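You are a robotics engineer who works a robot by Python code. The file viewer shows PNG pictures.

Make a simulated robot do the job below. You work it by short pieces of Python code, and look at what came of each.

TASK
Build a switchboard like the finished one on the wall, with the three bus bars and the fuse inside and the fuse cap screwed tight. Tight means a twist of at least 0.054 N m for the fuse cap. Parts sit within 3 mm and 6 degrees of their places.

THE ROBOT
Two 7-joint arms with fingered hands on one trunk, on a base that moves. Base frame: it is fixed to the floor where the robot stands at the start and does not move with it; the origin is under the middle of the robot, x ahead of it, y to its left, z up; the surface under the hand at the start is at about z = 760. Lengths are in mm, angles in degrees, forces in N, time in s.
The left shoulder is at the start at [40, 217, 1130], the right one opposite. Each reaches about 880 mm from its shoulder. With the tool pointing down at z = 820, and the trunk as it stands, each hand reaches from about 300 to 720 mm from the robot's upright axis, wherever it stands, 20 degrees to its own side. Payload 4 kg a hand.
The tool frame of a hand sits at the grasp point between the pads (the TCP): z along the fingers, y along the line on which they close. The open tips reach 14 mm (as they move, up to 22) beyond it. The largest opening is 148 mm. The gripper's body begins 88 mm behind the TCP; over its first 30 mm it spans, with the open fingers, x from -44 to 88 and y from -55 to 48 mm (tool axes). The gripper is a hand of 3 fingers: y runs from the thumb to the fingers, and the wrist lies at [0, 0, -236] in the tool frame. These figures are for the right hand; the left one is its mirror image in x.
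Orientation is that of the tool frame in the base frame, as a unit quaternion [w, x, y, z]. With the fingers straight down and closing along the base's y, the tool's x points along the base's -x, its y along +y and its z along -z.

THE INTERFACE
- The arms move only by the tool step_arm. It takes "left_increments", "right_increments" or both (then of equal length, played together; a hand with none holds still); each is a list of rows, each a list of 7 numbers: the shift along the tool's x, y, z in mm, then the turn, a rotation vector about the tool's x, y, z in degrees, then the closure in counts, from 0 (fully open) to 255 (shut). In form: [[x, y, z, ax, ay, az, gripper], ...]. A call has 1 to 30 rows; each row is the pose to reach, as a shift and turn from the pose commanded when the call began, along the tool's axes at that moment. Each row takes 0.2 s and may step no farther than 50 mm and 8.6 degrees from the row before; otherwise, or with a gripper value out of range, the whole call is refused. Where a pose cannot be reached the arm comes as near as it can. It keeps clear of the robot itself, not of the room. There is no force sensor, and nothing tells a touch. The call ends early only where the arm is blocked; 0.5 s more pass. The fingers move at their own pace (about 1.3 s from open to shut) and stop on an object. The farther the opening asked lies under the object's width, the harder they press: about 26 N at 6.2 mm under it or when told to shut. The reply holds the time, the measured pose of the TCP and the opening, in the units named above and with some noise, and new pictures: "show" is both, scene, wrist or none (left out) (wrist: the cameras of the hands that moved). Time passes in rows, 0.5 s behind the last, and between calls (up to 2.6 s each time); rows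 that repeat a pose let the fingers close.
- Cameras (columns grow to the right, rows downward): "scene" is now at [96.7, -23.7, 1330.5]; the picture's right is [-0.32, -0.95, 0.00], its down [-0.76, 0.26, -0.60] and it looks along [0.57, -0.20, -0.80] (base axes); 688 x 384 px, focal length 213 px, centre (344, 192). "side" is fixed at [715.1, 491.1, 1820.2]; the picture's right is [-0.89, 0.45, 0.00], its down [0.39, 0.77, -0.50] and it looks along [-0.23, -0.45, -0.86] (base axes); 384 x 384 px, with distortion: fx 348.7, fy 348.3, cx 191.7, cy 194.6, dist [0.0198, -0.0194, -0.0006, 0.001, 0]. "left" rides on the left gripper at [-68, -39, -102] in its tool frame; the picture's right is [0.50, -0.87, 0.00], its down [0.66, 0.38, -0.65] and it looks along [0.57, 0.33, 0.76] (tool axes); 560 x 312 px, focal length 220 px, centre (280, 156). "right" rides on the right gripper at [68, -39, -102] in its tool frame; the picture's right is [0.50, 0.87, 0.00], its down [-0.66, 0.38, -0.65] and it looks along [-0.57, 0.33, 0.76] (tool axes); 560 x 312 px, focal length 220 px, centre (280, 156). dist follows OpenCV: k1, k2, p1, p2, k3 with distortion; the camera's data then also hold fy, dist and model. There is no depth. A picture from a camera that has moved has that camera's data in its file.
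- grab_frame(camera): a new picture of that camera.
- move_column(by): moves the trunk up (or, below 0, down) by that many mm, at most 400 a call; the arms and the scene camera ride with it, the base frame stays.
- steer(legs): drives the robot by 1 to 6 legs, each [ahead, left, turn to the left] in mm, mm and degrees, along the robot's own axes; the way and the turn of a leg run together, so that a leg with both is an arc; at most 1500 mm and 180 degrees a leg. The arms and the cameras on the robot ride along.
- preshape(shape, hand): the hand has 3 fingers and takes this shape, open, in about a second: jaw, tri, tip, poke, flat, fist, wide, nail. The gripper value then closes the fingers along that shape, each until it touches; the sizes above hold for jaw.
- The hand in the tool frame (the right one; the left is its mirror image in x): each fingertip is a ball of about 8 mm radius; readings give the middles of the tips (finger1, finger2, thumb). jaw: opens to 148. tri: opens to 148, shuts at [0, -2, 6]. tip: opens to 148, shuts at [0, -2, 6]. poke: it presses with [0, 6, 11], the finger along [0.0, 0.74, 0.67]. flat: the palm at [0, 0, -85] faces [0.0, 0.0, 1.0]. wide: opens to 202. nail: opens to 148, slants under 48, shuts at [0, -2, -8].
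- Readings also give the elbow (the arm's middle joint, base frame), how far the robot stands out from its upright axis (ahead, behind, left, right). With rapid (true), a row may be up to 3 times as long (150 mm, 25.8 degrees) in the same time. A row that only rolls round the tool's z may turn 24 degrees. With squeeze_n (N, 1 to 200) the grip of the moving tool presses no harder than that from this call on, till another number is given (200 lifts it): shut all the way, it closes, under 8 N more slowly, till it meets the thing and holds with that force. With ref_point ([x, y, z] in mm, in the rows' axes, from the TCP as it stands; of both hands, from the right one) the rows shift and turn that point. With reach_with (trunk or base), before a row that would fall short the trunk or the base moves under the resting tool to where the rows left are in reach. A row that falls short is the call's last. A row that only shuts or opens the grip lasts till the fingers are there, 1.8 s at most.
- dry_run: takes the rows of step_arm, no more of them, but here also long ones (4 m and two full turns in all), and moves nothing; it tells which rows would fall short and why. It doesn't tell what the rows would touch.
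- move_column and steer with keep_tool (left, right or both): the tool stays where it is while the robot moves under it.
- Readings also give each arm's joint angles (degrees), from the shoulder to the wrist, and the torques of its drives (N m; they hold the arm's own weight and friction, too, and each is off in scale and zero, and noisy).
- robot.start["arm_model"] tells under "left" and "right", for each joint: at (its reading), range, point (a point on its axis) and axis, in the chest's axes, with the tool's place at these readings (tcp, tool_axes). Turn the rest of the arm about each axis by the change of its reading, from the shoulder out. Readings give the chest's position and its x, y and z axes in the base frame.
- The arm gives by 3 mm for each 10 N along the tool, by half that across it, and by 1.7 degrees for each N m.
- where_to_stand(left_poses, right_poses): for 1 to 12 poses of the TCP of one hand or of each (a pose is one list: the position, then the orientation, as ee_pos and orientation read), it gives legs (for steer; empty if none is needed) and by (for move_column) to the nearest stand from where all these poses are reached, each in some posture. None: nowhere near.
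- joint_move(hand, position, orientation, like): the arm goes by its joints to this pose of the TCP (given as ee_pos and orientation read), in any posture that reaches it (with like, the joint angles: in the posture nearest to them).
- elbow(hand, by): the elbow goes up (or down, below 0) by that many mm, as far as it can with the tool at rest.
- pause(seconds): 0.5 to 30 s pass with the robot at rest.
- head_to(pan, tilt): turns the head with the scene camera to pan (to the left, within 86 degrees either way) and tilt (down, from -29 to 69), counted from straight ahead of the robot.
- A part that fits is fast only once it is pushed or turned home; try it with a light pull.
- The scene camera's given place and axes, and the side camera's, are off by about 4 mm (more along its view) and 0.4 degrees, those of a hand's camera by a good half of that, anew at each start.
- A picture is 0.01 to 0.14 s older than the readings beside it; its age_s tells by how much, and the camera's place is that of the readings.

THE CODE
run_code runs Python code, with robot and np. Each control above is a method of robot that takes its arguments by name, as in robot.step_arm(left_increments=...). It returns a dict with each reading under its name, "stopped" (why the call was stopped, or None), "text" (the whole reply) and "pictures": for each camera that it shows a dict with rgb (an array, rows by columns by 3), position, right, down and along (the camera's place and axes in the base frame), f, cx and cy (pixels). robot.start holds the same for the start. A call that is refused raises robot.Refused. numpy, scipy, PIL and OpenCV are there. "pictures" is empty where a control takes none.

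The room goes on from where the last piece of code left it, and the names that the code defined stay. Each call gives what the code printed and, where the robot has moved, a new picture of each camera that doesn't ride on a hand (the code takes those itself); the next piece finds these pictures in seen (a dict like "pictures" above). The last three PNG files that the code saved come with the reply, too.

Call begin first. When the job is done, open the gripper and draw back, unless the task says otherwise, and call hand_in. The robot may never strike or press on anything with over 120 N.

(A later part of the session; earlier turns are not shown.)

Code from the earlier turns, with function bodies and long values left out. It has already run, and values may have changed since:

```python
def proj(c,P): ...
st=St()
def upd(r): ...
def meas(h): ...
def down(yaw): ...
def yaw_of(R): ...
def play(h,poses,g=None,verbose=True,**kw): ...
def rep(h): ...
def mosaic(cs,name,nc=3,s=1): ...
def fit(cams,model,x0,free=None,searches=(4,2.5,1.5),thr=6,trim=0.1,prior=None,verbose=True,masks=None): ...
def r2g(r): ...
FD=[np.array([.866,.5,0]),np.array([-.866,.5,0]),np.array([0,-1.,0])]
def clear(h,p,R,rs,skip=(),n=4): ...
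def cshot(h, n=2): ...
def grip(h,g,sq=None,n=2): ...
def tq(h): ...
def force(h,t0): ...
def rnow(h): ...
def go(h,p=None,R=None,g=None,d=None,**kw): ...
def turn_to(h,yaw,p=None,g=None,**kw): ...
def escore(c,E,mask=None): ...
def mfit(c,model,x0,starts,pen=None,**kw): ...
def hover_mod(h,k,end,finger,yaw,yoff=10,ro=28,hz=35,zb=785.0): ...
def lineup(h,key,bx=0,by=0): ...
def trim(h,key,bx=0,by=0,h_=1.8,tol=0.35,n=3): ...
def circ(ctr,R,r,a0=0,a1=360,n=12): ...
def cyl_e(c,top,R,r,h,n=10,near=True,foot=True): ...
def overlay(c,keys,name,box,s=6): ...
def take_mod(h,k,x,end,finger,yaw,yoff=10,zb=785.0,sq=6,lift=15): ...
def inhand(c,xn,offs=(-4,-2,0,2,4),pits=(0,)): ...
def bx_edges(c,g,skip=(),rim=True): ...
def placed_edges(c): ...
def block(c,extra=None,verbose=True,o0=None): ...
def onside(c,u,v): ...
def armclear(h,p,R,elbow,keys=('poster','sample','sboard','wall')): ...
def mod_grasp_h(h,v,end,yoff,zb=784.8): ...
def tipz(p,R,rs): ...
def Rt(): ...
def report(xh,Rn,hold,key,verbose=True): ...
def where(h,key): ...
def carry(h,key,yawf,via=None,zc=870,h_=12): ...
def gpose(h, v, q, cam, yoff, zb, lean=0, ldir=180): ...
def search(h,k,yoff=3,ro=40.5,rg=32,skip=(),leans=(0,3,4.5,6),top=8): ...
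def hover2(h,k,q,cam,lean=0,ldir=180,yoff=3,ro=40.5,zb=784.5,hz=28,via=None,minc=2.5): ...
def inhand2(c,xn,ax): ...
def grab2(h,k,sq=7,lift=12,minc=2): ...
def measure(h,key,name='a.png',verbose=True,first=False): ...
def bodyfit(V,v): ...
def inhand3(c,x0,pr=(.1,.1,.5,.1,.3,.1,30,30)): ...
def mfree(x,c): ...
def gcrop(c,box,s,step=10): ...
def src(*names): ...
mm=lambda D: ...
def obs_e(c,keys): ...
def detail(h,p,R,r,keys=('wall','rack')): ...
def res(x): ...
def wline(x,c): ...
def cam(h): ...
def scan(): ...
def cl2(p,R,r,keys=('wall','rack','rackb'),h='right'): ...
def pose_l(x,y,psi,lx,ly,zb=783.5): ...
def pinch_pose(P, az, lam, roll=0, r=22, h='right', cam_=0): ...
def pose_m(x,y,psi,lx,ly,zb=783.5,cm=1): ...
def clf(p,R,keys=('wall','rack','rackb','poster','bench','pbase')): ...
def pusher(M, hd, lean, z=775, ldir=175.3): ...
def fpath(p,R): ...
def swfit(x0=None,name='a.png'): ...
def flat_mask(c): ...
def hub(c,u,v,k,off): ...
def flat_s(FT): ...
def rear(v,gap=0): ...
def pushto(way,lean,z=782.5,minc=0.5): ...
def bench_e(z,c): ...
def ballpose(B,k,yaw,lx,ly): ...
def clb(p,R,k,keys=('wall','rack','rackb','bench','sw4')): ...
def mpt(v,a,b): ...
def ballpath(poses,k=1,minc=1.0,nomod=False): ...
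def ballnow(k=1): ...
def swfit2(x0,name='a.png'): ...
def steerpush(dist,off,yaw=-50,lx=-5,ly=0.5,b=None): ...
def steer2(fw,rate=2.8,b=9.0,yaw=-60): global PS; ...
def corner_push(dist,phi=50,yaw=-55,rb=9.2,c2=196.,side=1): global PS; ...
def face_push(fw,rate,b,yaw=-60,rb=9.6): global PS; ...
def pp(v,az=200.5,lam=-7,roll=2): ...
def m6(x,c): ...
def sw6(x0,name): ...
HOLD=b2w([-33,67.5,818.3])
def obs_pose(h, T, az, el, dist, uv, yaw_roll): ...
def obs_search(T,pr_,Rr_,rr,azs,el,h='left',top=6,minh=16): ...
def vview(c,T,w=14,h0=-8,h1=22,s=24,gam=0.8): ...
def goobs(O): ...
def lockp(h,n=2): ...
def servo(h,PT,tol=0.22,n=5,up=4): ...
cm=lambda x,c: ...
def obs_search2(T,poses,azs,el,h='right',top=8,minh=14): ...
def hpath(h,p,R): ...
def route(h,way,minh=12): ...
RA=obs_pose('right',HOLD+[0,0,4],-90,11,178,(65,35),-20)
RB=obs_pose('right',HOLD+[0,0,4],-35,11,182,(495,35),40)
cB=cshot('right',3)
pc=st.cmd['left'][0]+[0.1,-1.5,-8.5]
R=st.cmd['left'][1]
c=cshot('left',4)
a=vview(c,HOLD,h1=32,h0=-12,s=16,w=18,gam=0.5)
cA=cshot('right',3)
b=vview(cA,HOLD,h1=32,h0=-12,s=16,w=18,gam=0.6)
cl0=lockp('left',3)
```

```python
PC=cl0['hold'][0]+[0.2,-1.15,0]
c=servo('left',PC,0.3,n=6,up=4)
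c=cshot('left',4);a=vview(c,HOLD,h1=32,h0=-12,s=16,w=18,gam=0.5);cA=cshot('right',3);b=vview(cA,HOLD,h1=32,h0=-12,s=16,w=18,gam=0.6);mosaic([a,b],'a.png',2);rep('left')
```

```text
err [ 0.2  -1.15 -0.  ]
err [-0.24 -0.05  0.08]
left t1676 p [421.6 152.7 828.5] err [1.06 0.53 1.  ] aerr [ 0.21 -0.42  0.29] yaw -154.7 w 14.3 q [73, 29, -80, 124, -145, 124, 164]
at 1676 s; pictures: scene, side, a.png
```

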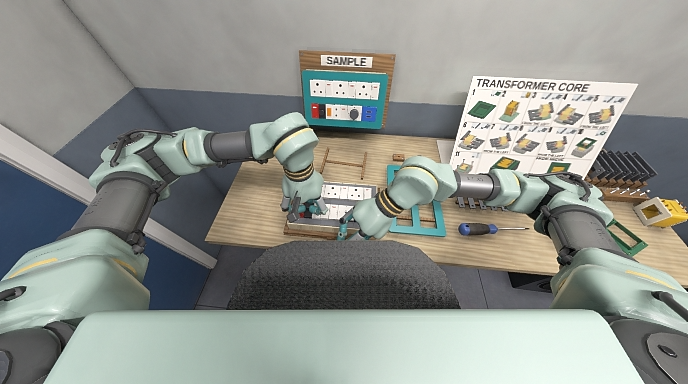

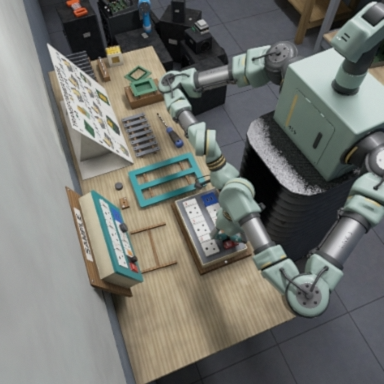

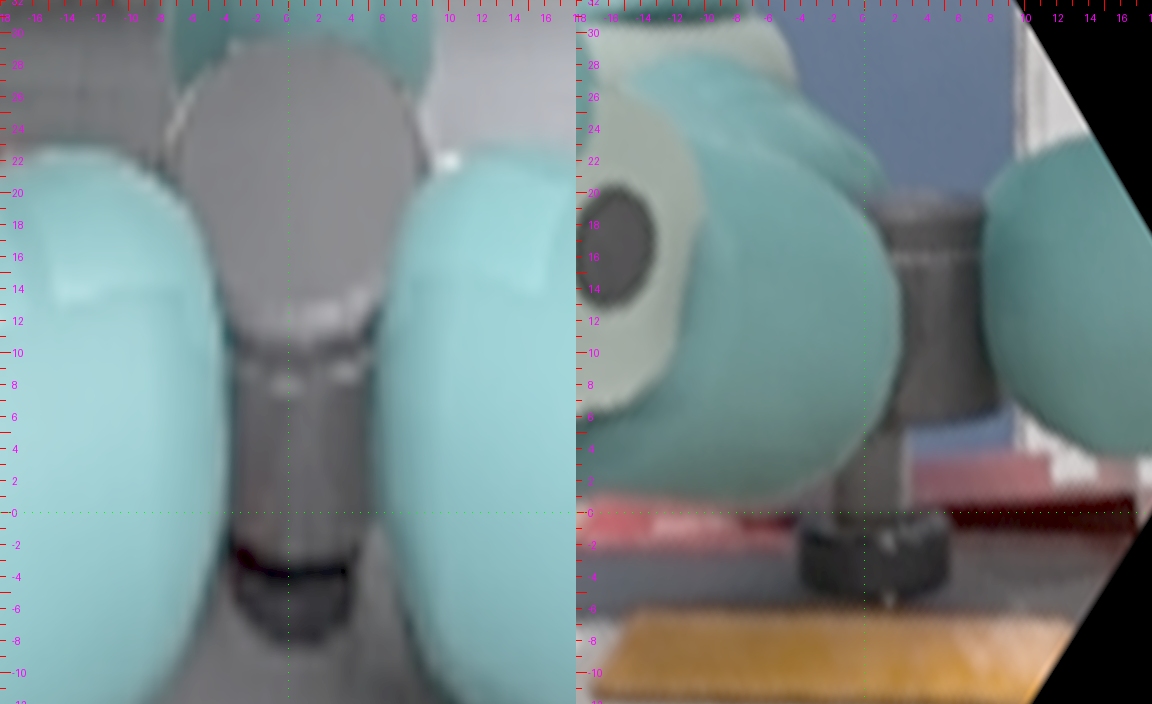

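```python
go('left',d=[0,0,-2],verbose=False);go('left',d=[0,0,-2],verbose=False);t0=tq('left');ims=[]
for k in range(9):
    go('left',d=[0,0,-1.3],verbose=False);F=force('left',t0);c=lockp('left',1);cA=cshot('right',2)
    print(st.cmd['left'][0][2].round(1),meas('left')[0][2],(c['hold'][0]-PC).round(2),F.round(1),st.last['left_fingertips']);ims.append(vview(cA,HOLD+[5,0,0],h1=18,h0=-8,s=16,w=12,gam=0.6))
    if F[2]>3: break
mosaic(ims[-8:],'a.png',4)
```

```text
822.2 821.8 [ 0.26 -0.43 -4.73] [ 0.2  0.  -0.6] [[-11.2, 6.0, -9.4], [11.6, 6.6, -9.1], [0.8, -16.2, -8.8]]
820.9 821.8 [ 0.14  0.28 -5.68] [-0.1 -0.3 -0.4] [[-11.1, 6.0, -8.9], [11.6, 6.6, -9.1], [0.8, -16.2, -8.8]]
819.6 820.1 [-0.14 -0.18 -6.37] [-0.1 -0.  -0.3] [[-11.1, 6.0, -8.9], [11.6, 6.6, -9.1], [0.8, -16.2, -8.8]]
818.3 818.3 [-0.04 -0.12 -7.23] [-0.1  0.5  1.4] [[-12.5, 4.9, -9.3], [11.6, 6.6, -9.1], [0.8, -16.2, -8.8]]
817.0 818.4 [-0.08 -0.24 -7.73] [-0.3  0.3  3.9] [[-12.5, 4.9, -9.3], [11.6, 6.6, -9.1], [0.8, -16.2, -8.8]]
at 1679 s; pictures: scene, side, a.png
```

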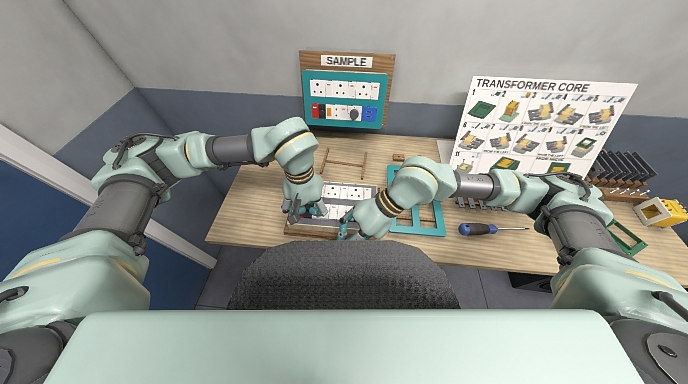

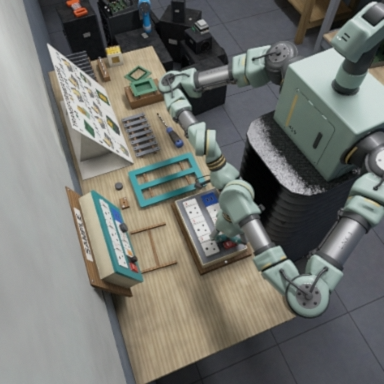

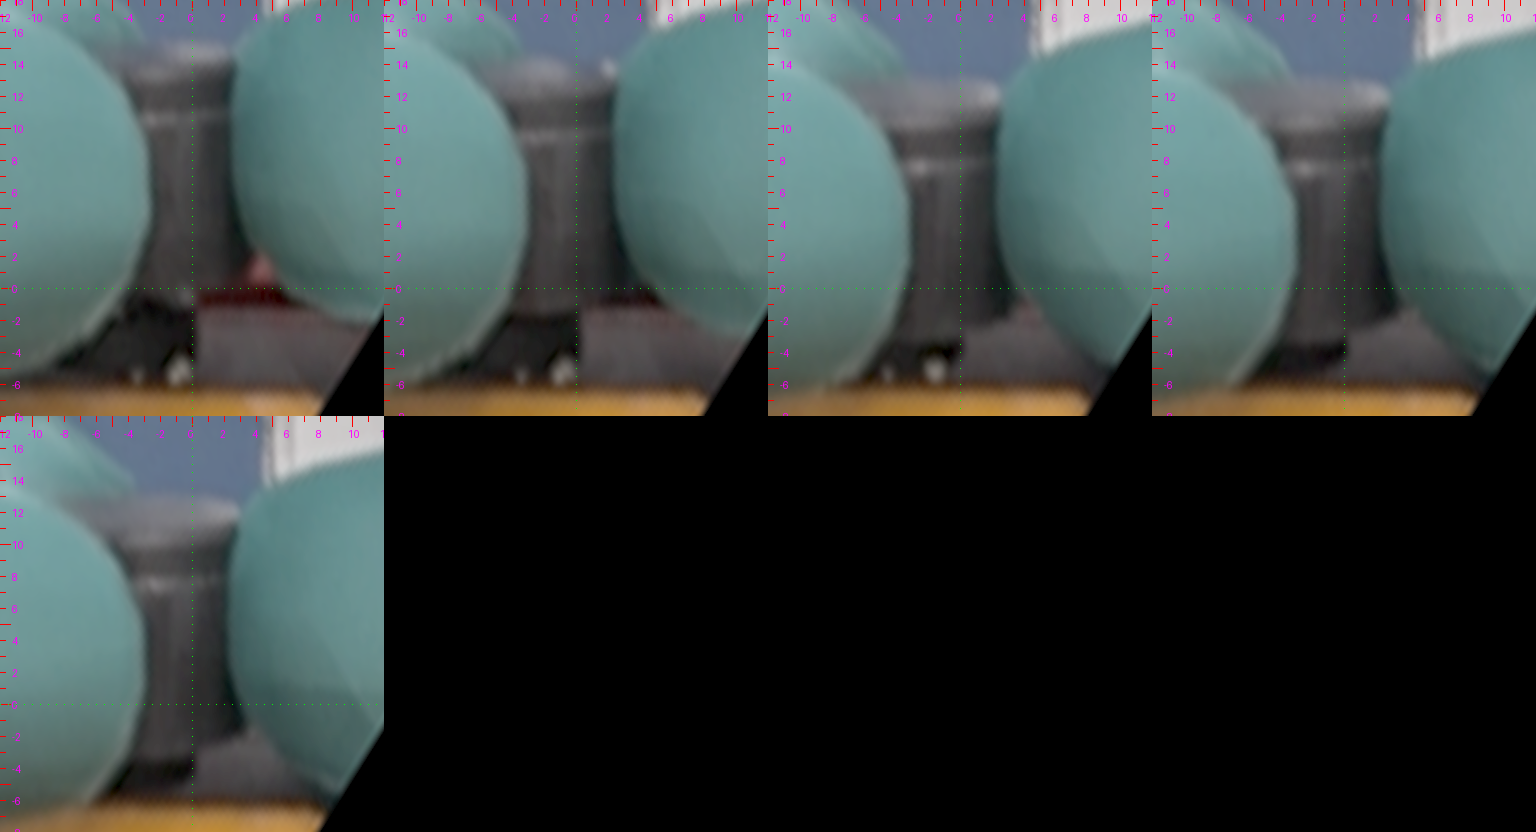

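```python
def capfit(c,x0=None):
    p,R=c['tcp'];m=lambda x,c:circ(p+R@np.array([x[0],x[1],x[2]]),np.eye(3),8.15,np.degrees(np.arctan2(*(p-c['position'])[1::-1]))-95,np.degrees(np.arctan2(*(p-c['position'])[1::-1]))+95,8)
    return fit([c],m,[0,-1,-10.5] if x0 is None else x0,free=[0,1],searches=(3,2,1.5),thr=3,masks=[None],verbose=False)
c=cshot('left',3);xo=capfit(c);print('cap in hand',xo,fit.n,fit.mad)
tp=np.array(st.last['left_fingertips']);print(tp,(FD[1]*np.linalg.norm(tp[0,:2])+FD[0]*np.linalg.norm(tp[1,:2])+FD[2]*np.linalg.norm(tp[2,:2]))*2/3)
OFFC=np.array([0.0,-1.2,0]);p,R=st.cmd['left'];AX=p+R@OFFC;YW=205.;ZC=p[2];LOG=[];IM=[]
def twist(d,dz=0,pic=True):
    global YW,ZC
    n=int(np.ceil(abs(d)/7));poses=[]
    for k in range(1,n+1):
        R=down(YW+d*k/n);q=AX-R@OFFC;q[2]=ZC+dz*k/n;poses.append((q,R))
    play('left',poses,verbose=False);YW+=d;ZC+=dz;F=force('left',t0);T=tq('left')
    row=[YW,ZC,meas('left')[0][2],*F,T[6],yaw_of(meas('left')[1])];LOG.append(row);print(np.round(row,3).tolist(),np.round(rnow('left'),1),np.array(st.last['left_fingertips'])[:,2])
    if pic: IM.append(vview(cshot('right',2),HOLD+[0.7,0,0],h1=16,h0=-8,s=14,w=13,gam=0.6))
print(t0[6],tq('left')[6])
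for k in range(6): twist(-15,-0.08)
mosaic(IM,'a.png',3)
```

```text
cap in hand [  2.41   0.28 -10.5 ] 17 0.26746333196315863
[[-12.5   4.9  -9.3]
 [ 11.6   6.6  -9.1]
 [  0.8 -16.2  -8.8]] [-0.05 -1.89  0.  ]
0.04 0.02
[190.0, 816.92, 818.0, 0.074, 1.312, 2.524, -0.02, -169.673] [12.  12.6 16.2] [ -8.8 -10.   -8.8]
[175.0, 816.84, 817.5, 0.38, 1.157, 2.083, -0.01, 175.185] [12.  12.6 15.9] [ -8.8 -10.  -10.4]
[160.0, 816.76, 817.4, -1.117, 1.075, 1.944, -0.03, 160.19] [13.7 12.6 16.2] [ -9.2 -10.   -8.7]
[145.0, 816.68, 817.2, -1.714, 1.306, 4.407, -0.03, 145.34] [13.7 12.6 16.2] [ -9.2 -10.   -8.7]
[130.0, 816.6, 817.3, 0.738, 1.676, 3.647, -0.02, 130.458] [13.7 13.7 16.2] [-9.2 -9.9 -8.7]
[115.0, 816.52, 817.3, 0.555, 1.276, 2.534, 0.01, 115.163] [13.7 13.9 15.4] [-9.2 -9.6 -9.2]
at 1685 s; pictures: scene, side, a.png
```

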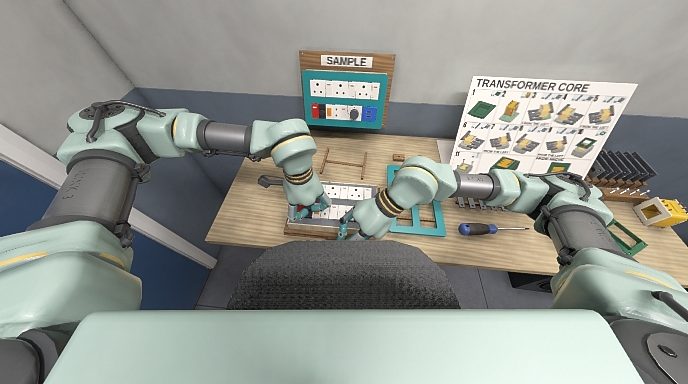

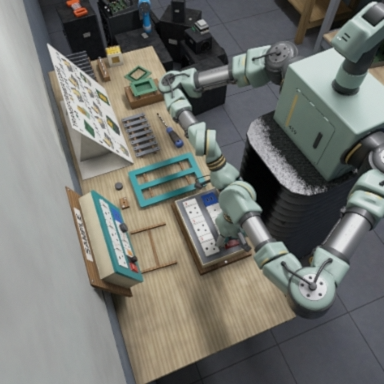

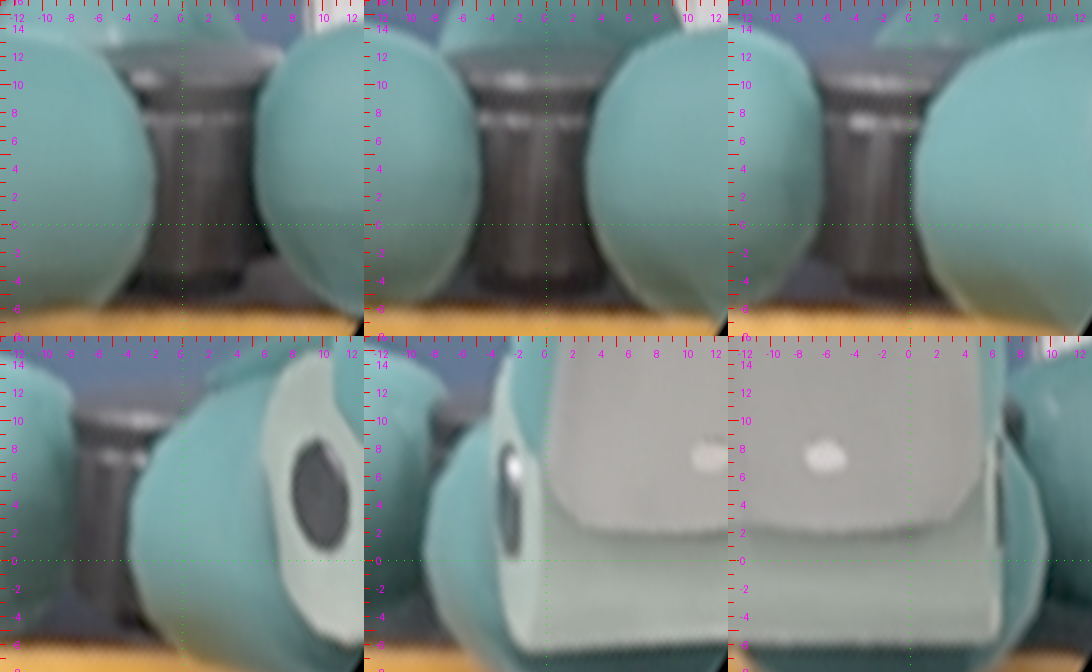

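```python
IM=[]
for k in range(12):
    twist(-15,-0.085,pic=True)
    if abs(LOG[-1][6]+0.015)>0.07: break
mosaic([IM[i] for i in range(len(IM)) if i in(2,3,4,9,10,11) or len(IM)<12],'a.png',3);rep('left')
```

```text
[100.0, 816.435, 817.6, 0.279, 0.932, 1.682, -0.05, 100.301] [13.7 13.9 15.4] [-9.2 -9.6 -9.2]
[85.0, 816.35, 817.5, 0.053, 0.826, 1.322, 0.0, 84.972] [13.7 13.9 15.4] [-9.2 -9.6 -9.2]
[70.0, 816.265, 817.5, 0.134, 0.739, 1.888, 0.01, 70.369] [13.7 13.9 15.4] [-9.2 -9.6 -9.2]
[55.0, 816.18, 816.0, -0.25, 0.351, 1.81, -0.02, 55.026] [13.7 13.9 15.4] [-9.2 -9.6 -9.2]
[40.0, 816.095, 815.7, 0.415, 1.324, 2.241, -0.02, 40.348] [13.3 12.4 15.4] [-10.4  -8.4  -9.2]
[25.0, 816.01, 815.7, 0.521, 1.331, 2.263, -0.01, 25.542] [13.3 12.4 15.4] [-10.4  -8.4  -9.2]
[10.0, 815.925, 816.2, 0.061, 0.397, 2.69, -0.03, 10.098] [13.3 12.4 15.4] [-10.4  -8.4  -9.2]
[-5.0, 815.84, 815.9, -0.06, 0.474, 2.362, -0.02, -4.7] [13.3 13.9 15.4] [-10.4  -9.1  -9.2]
[-20.0, 815.755, 815.9, -0.43, 0.785, 2.285, 0.0, -19.923] [13.3 13.9 15.4] [-10.4  -9.1  -9.2]
[-35.0, 815.67, 815.6, -0.115, 0.228, 2.505, -0.02, -34.441] [13.3 13.9 15.4] [-10.4  -9.1  -9.2]
[-50.0, 815.585, 815.4, -0.67, -0.369, 2.609, -0.03, -49.647] [13.3 13.9 15.4] [-10.4  -9.1  -9.2]
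[-65.0, 815.5, 815.6, -0.596, 0.285, 3.192, -0.03, -64.327] [11.9 13.9 15.4] [-9.4 -9.1 -9.2]
left t1698 p [422.2 153.1 815.6] err [ 1.08 -0.66  0.1 ] aerr [0.16 0.04 0.67] yaw -64.3 w 14.7 q [104, 24, -122, 123, -113, 72, -78]
at 1698 s; pictures: scene, side, a.png
```

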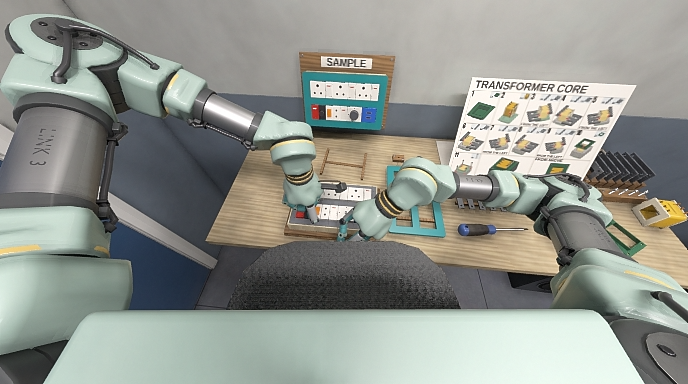

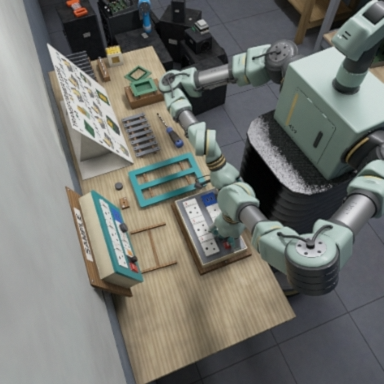

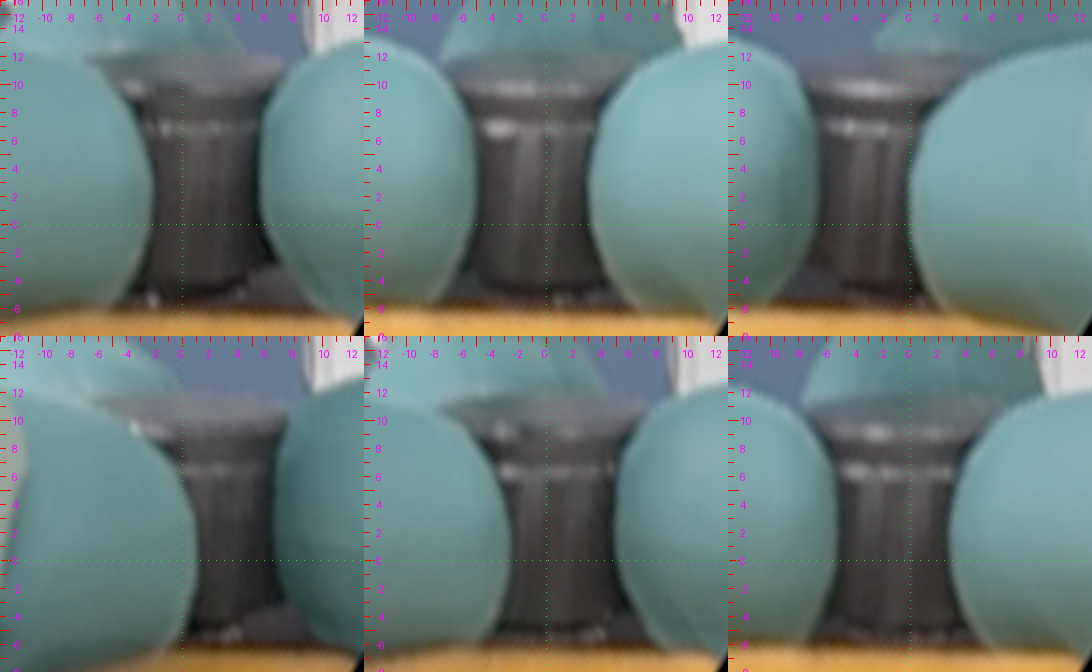

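```python
go('left',d=[0,0,2],verbose=False);grip('left',r2g(24),None,n=3)
go('left',d=[0,0,22],step=6,hold=1,verbose=False)
cA=cshot('right',3);a=vview(cA,HOLD+[0.7,0,0],h1=16,h0=-8,s=28,w=13,gam=0.55);a.save('a.png')
turn_to('left',205,[AX[0],AX[1],838],verbose=False);rep('left')
c=cshot('left',3);b=gcrop(dict(c,rgb=(255*(c['rgb']/255.)**0.55).astype(np.uint8)),(250,105,306,161),12,5);b.save('b.png')
x=fit([c],cm,[AX[0],AX[1],829.3,8.2],free=[0,1],searches=(3,2,1.5),thr=3);print(AX)
```

```text
left grip 199.86486486486487 w 31.9 tips [[-19.7, 12.1, -7.3], [20.8, 12.4, -8.7], [-0.1, -24.0, -7.9]]
left t1710 p [419.8 153.8 835.7] err [-0.23  0.55 -2.3 ] aerr [0.11 0.02 0.18] yaw -154.8 w 31.5 q [78, 30, -83, 124, -139, 119, 167]
fit [421.39 153.36 829.3    8.2 ] n 35 mad 0.41 inl 0.77
[420.03 153.25 817.  ]
at 1710 s; pictures: scene, side, a.png, b.png
```

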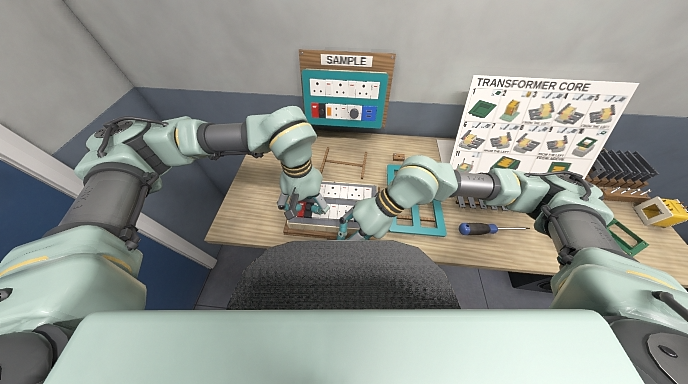

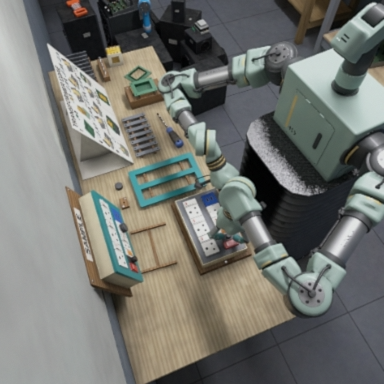

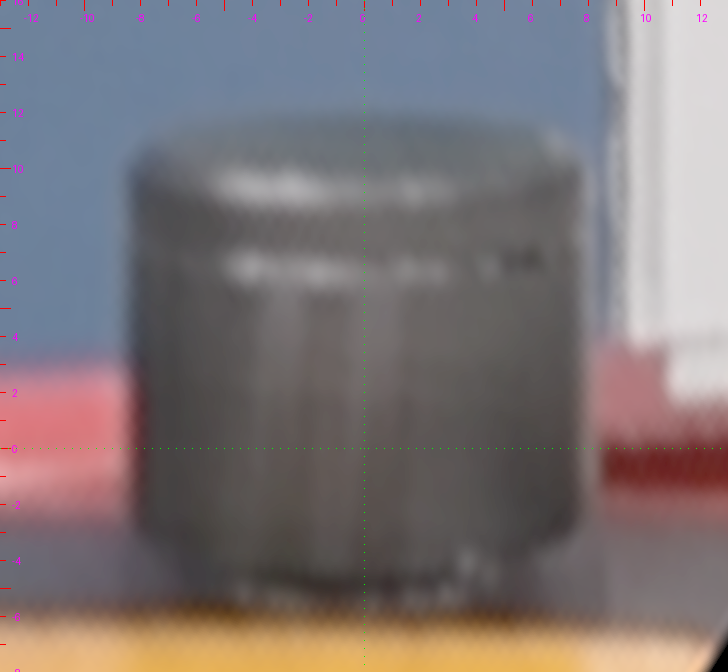

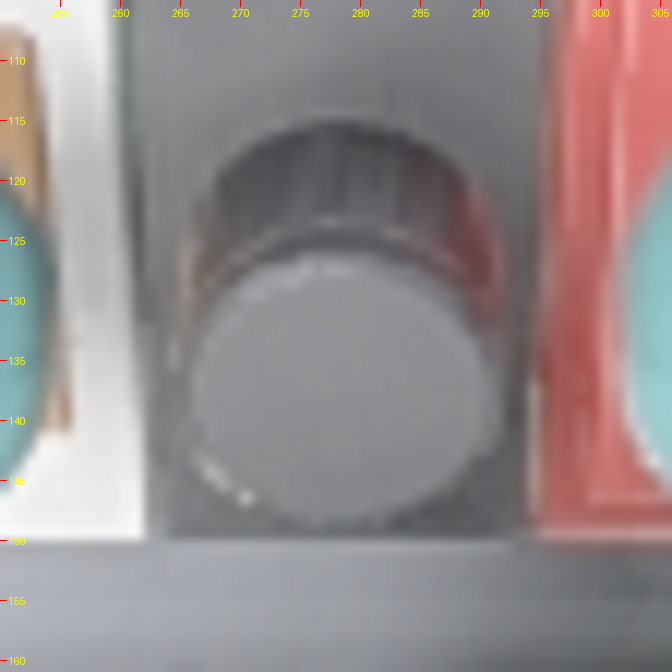

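```python
AX=np.array([420.4,153.4,0]);OFFC=np.zeros(3);YW=205.;ZC=818.6
go('left',[*AX[:2],828],step=5,verbose=False);go('left',[*AX[:2],ZC],step=3,hold=1,verbose=False);t0=tq('left')
grip('left',255,11,n=5);print(force('left',t0).round(1));rep('left')
tp=np.array(st.last['left_fingertips']);OFFC=(FD[1]*np.linalg.norm(tp[0,:2])+FD[0]*np.linalg.norm(tp[1,:2])+FD[2]*np.linalg.norm(tp[2,:2]))*2/3*0.7;print(OFFC)
p,R=st.cmd['left'];AX=p+R@OFFC;IM=[]
for k in range(9):
    twist(-12,-0.06,pic=True)
    if abs(LOG[-1][6]+0.015)>0.06: break
mosaic(IM[:4]+IM[-2:],'a.png',3)
```

```text
left grip 255 w 13.0 tips [[-11.8, 5.9, -9.4], [11.8, 6.8, -8.6], [-0.6, -15.8, -8.0]]
[ 0.9 -0.5 -3.8]
left t1714 p [419.5 153.7 816.7] err [-0.9  0.3 -1.9] aerr [0.11 0.02 0.18] yaw -154.8 w 13.0 q [76, 30, -84, 124, -141, 118, 168]
[ 0.17 -1.12  0.  ]
[193.0, 818.54, 816.6, 0.793, -0.067, -3.396, -0.03, -166.915] [13.  13.6 15.8] [-9.2 -8.6 -8. ]
[181.0, 818.48, 816.7, 0.661, -1.15, -4.662, 0.05, -178.969] [13.  13.6 15.8] [-9.2 -8.6 -8. ]
at 1716 s; pictures: scene, side, a.png
```

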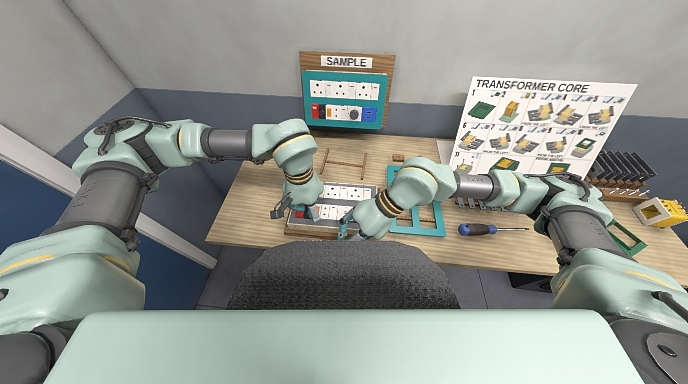

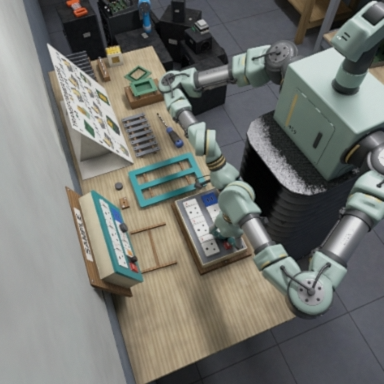

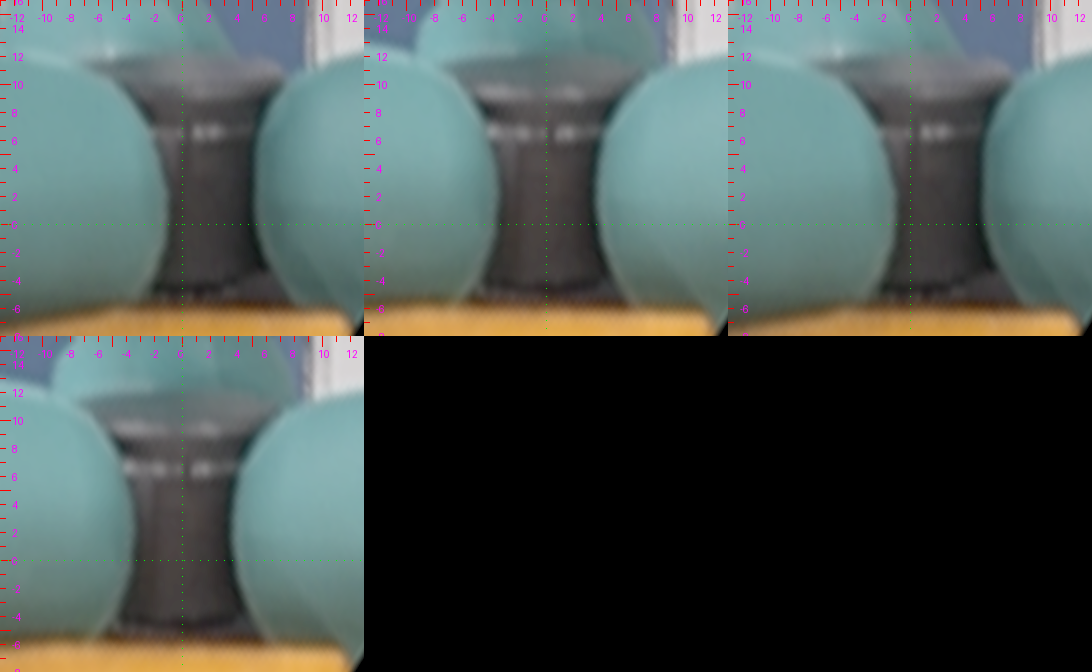

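```python
def tang():
    tp=np.array(st.last['left_fingertips']);return float(np.mean([np.degrees(np.arctan2(np.cross(u,t)[2],u@t*1.0)) for u,t in zip([FD[1],FD[0],FD[2]],tp*[1,1,0])]))
def twist(d,dz=0,pic=True):
    global YW,ZC
    n=int(np.ceil(abs(d)/7));poses=[]
    for k in range(1,n+1):
        R=down(YW+d*k/n);q=AX-R@OFFC;q[2]=ZC+dz*k/n;poses.append((q,R))
    play('left',poses,verbose=False);YW+=d;ZC+=dz;F=force('left',t0);T=tq('left')
    lag=(yaw_of(meas('left')[1])-YW+180)%360-180
    row=[YW,ZC,meas('left')[0][2],*F,T[6],lag,tang()];LOG.append(row);print('yaw %.0f zc %.1f z %.1f F %.1f %.1f %.1f tq %.2f lag %.2f tang %.1f'%tuple(row),np.round(rnow('left'),1))
    if pic: IM.append(vview(cshot('right',2),HOLD+[0.7,0,0],h1=16,h0=-8,s=14,w=13,gam=0.6))
IM=[];twist(-6,-2.3)
for k in range(12):
    twist(-10,-0.04,pic=True)
    if LOG[-1][6]<-0.085: break
mosaic([IM[0]]+IM[-5:],'a.png',3)
```

```text
yaw 175 zc 816.2 z 816.5 F -0.5 0.4 0.2 tq -0.02 lag 0.41 tang -0.2 [12.2 13.6 15.8]
yaw 165 zc 816.1 z 816.5 F 0.1 1.1 1.3 tq -0.07 lag 0.52 tang -1.0 [12.2 13.  15.8]
yaw 155 zc 816.1 z 816.5 F -0.0 0.9 1.4 tq -0.09 lag 0.40 tang -2.6 [13.2 12.7 15.2]
at 1718 s; pictures: scene, side, a.png
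```

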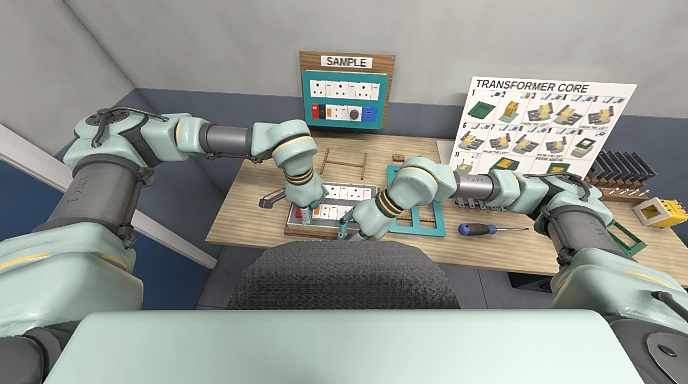

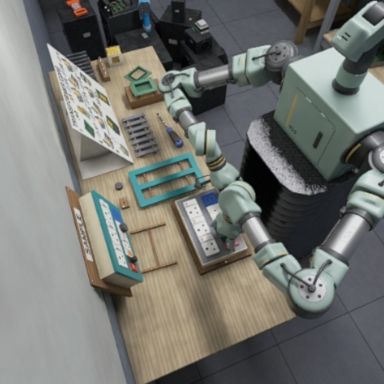

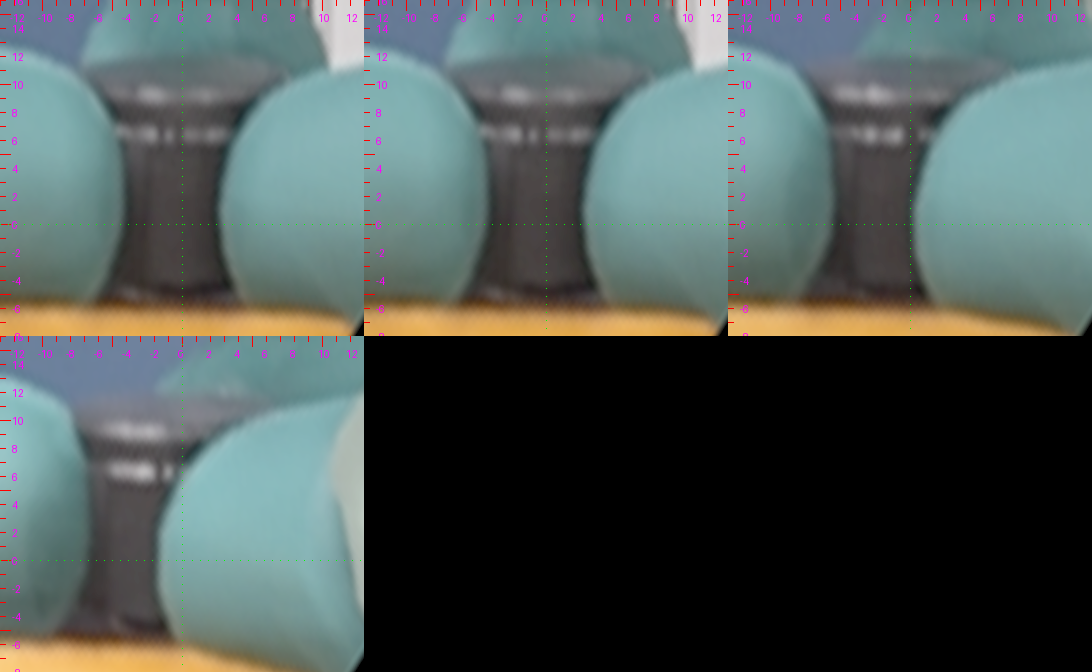

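```python
IM=[]
for k in range(8):
    twist(-5,0.05,pic=True)
    if len(LOG)>2 and (LOG[-1][6]+LOG[-2][6])/2<-0.15: break
for i in range(3): upd(robot.pause(seconds=0.5));print(tq('left')[6],tang())
mosaic(IM[:6],'a.png',3)
```

```text
yaw 150 zc 816.2 z 815.3 F 0.2 0.8 0.7 tq -0.09 lag 0.20 tang -5.1 [13.2 13.4 13.6]
yaw 145 zc 816.2 z 815.6 F -0.5 0.3 0.9 tq -0.05 lag 0.20 tang 1.6 [13.5 12.9 14.6]
yaw 140 zc 816.3 z 815.5 F 0.1 0.8 1.6 tq -0.03 lag 0.48 tang 1.6 [13.5 12.9 14.6]
yaw 135 zc 816.3 z 815.7 F 0.1 0.9 3.2 tq -0.07 lag 0.23 tang 0.0 [13.5 12.8 14.6]
yaw 130 zc 816.4 z 815.7 F -0.7 -0.6 2.9 tq -0.04 lag 0.56 tang 0.0 [13.5 12.8 14.6]
yaw 125 zc 816.4 z 816.8 F 0.4 0.7 1.6 tq -0.01 lag 0.23 tang 0.1 [13.5 12.4 14.6]
yaw 120 zc 816.4 z 815.9 F 1.4 -0.2 1.7 tq -0.04 lag 0.51 tang -1.7 [13.5 12.9 14.6]
yaw 115 zc 816.5 z 815.8 F 0.6 -1.0 0.8 tq -0.03 lag 0.32 tang -1.7 [13.5 12.9 14.6]
0.0 -1.7136462894018436
0.02 -1.7136462894018436
0.02 -1.7136462894018436
at 1725 s; pictures: scene, side, a.png
```

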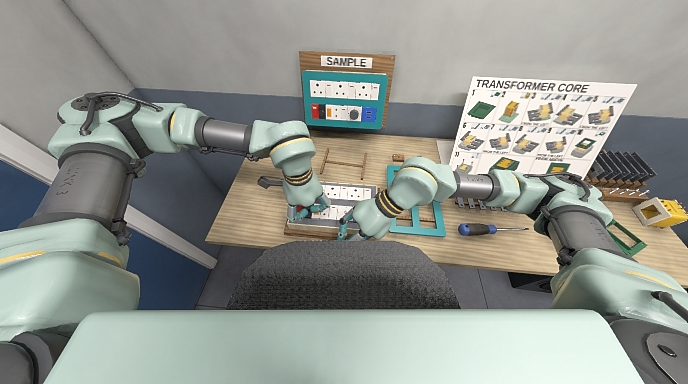

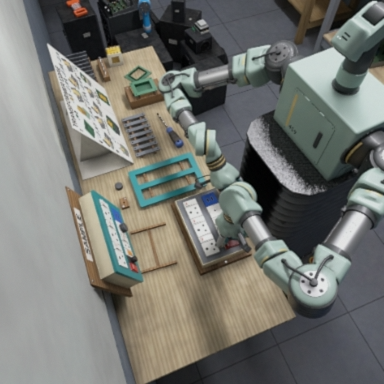

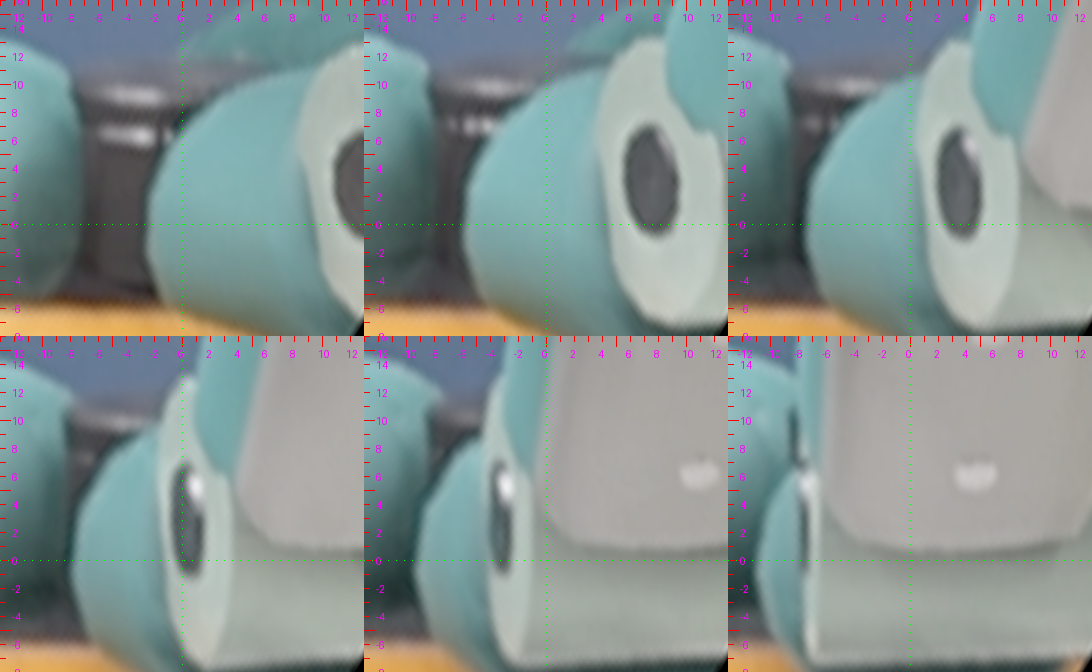

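```python
IM_jump=list(IM)
go('left',d=[0,0,1.5],verbose=False);grip('left',r2g(24),None,n=3)
go('left',d=[0,0,22],step=6,hold=1,verbose=False)
cA2=cshot('right',4);a=vview(cA,HOLD+[0.7,0,0],h1=16,h0=-8,s=28,w=13,gam=0.55);b=vview(cA2,HOLD+[0.7,0,0],h1=16,h0=-8,s=28,w=13,gam=0.55);mosaic([a,b],'a.png',2)
c=cshot('left',3);gcrop(dict(c,rgb=(255*(c['rgb']/255.)**0.55).astype(np.uint8)),(230,90,326,176),8,5).save('b.png')
```

```text
left grip 199.86486486486487 w 33.1 tips [[-20.0, 12.2, -8.9], [20.9, 12.7, -8.2], [0.1, -26.2, -7.3]]
at 1729 s; pictures: scene, side, a.png, b.png
```

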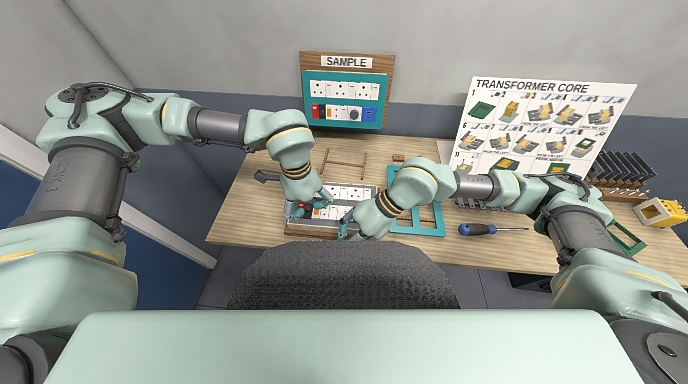

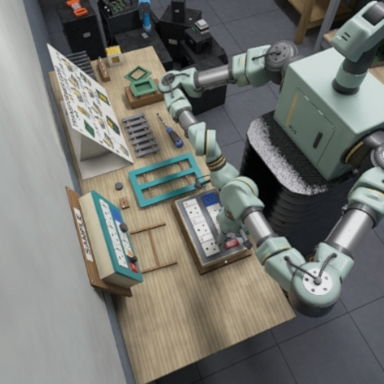

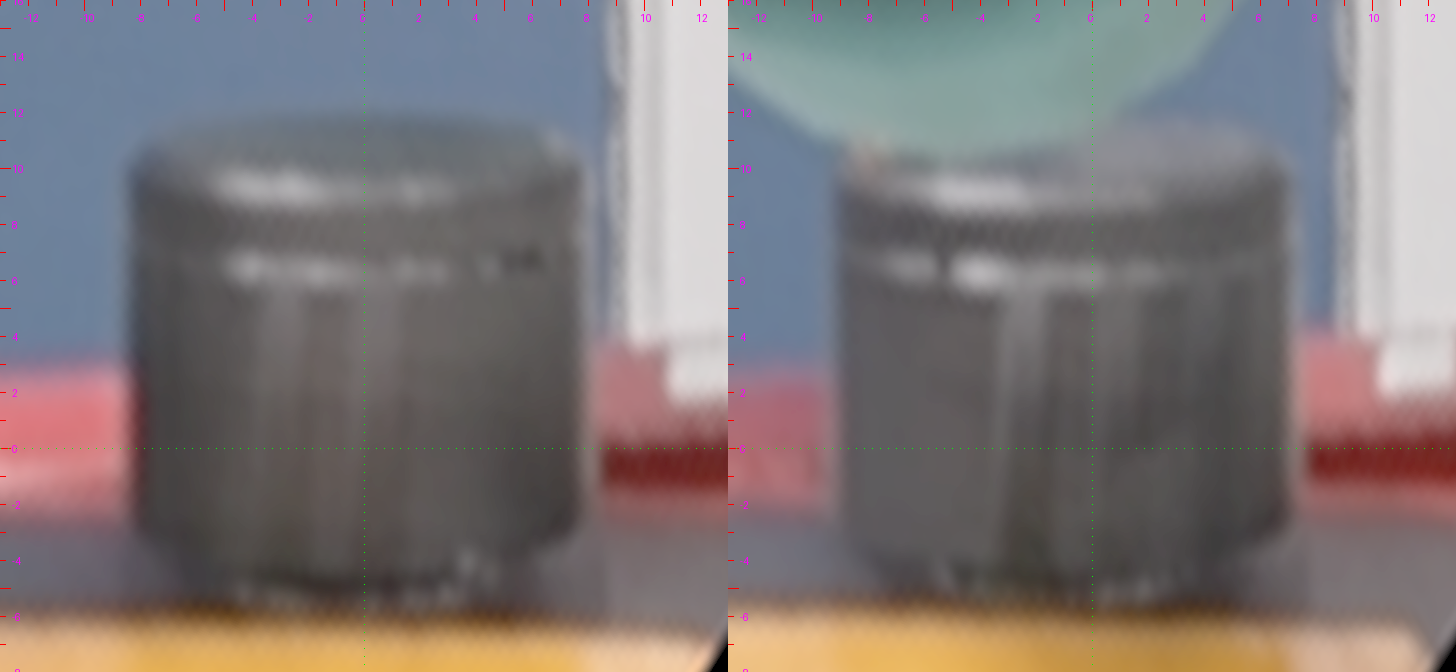

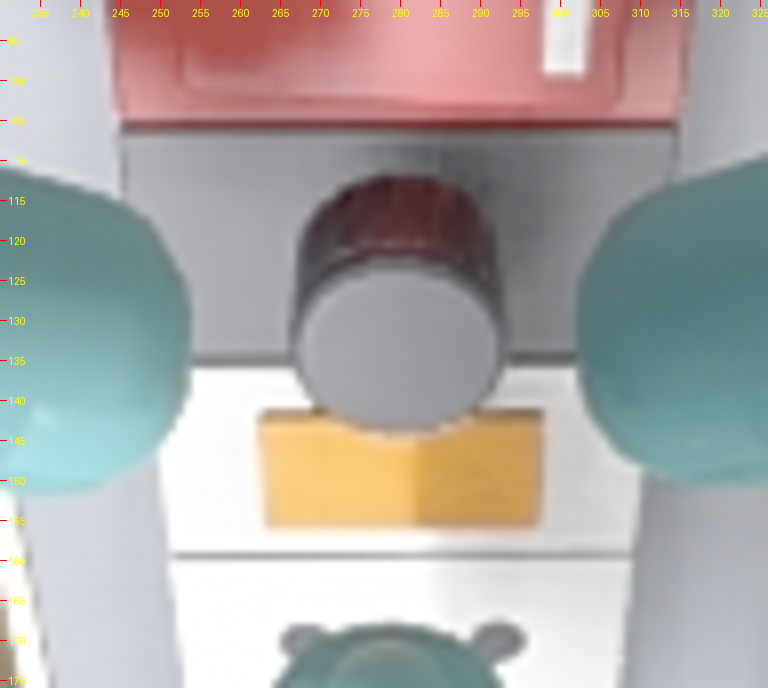

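```python
turn_to('left',205,[420.0,153.4,838],verbose=False)
AX=np.array([419.9,153.4,0]);YW=205.;ZC=820.8
go('left',[*AX[:2],829],step=5,verbose=False);go('left',[*AX[:2],ZC],step=3,hold=1,verbose=False);t0=tq('left');rep('left');IM=[]
IM.append(vview(cshot('right',2),HOLD+[0.2,0,0],h1=16,h0=-8,s=20,w=13,gam=0.6))
grip('left',255,9,n=5);print(force('left',t0).round(1));rep('left')
IM.append(vview(cshot('right',2),HOLD+[0.2,0,0],h1=16,h0=-8,s=20,w=13,gam=0.6))
go('left',d=[0,0,1.2],hold=1,verbose=False);print(force('left',t0).round(1),st.last['left_fingertips']);rep('left')
IM.append(vview(cshot('right',2),HOLD+[0.2,0,0],h1=16,h0=-8,s=20,w=13,gam=0.6))
mosaic(IM,'a.png',3)
```

```text
left t1734 p [420.7 153.7 820.2] err [ 0.8  0.3 -0.6] aerr [ 0.02 -0.11 -0.04] yaw -155.0 w 32.3 q [76, 30, -85, 124, -141, 116, 168]
left grip 255 w 13.6 tips [[-11.2, 6.6, -8.7], [12.1, 7.1, -8.7], [0.1, -14.8, -7.5]]
[ 0.2 -0.3 -1.8]
left t1736 p [420.6 153.4 819.8] err [ 0.7  0.  -1. ] aerr [ 0.02 -0.11 -0.04] yaw -155.0 w 13.6 q [76, 30, -85, 124, -141, 116, 168]
[ 0.7 -0.2 -3.3] [[-11.2, 6.1, -8.5], [12.1, 7.1, -8.7], [0.2, -14.8, -8.6]]
left t1737 p [420.6 153.4 820.7] err [ 0.7  0.  -1.3] aerr [ 0.02 -0.11 -0.04] yaw -155.0 w 13.6 q [76, 30, -85, 124, -141, 117, 168]
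at 1737 s; pictures: scene, side, a.png
```

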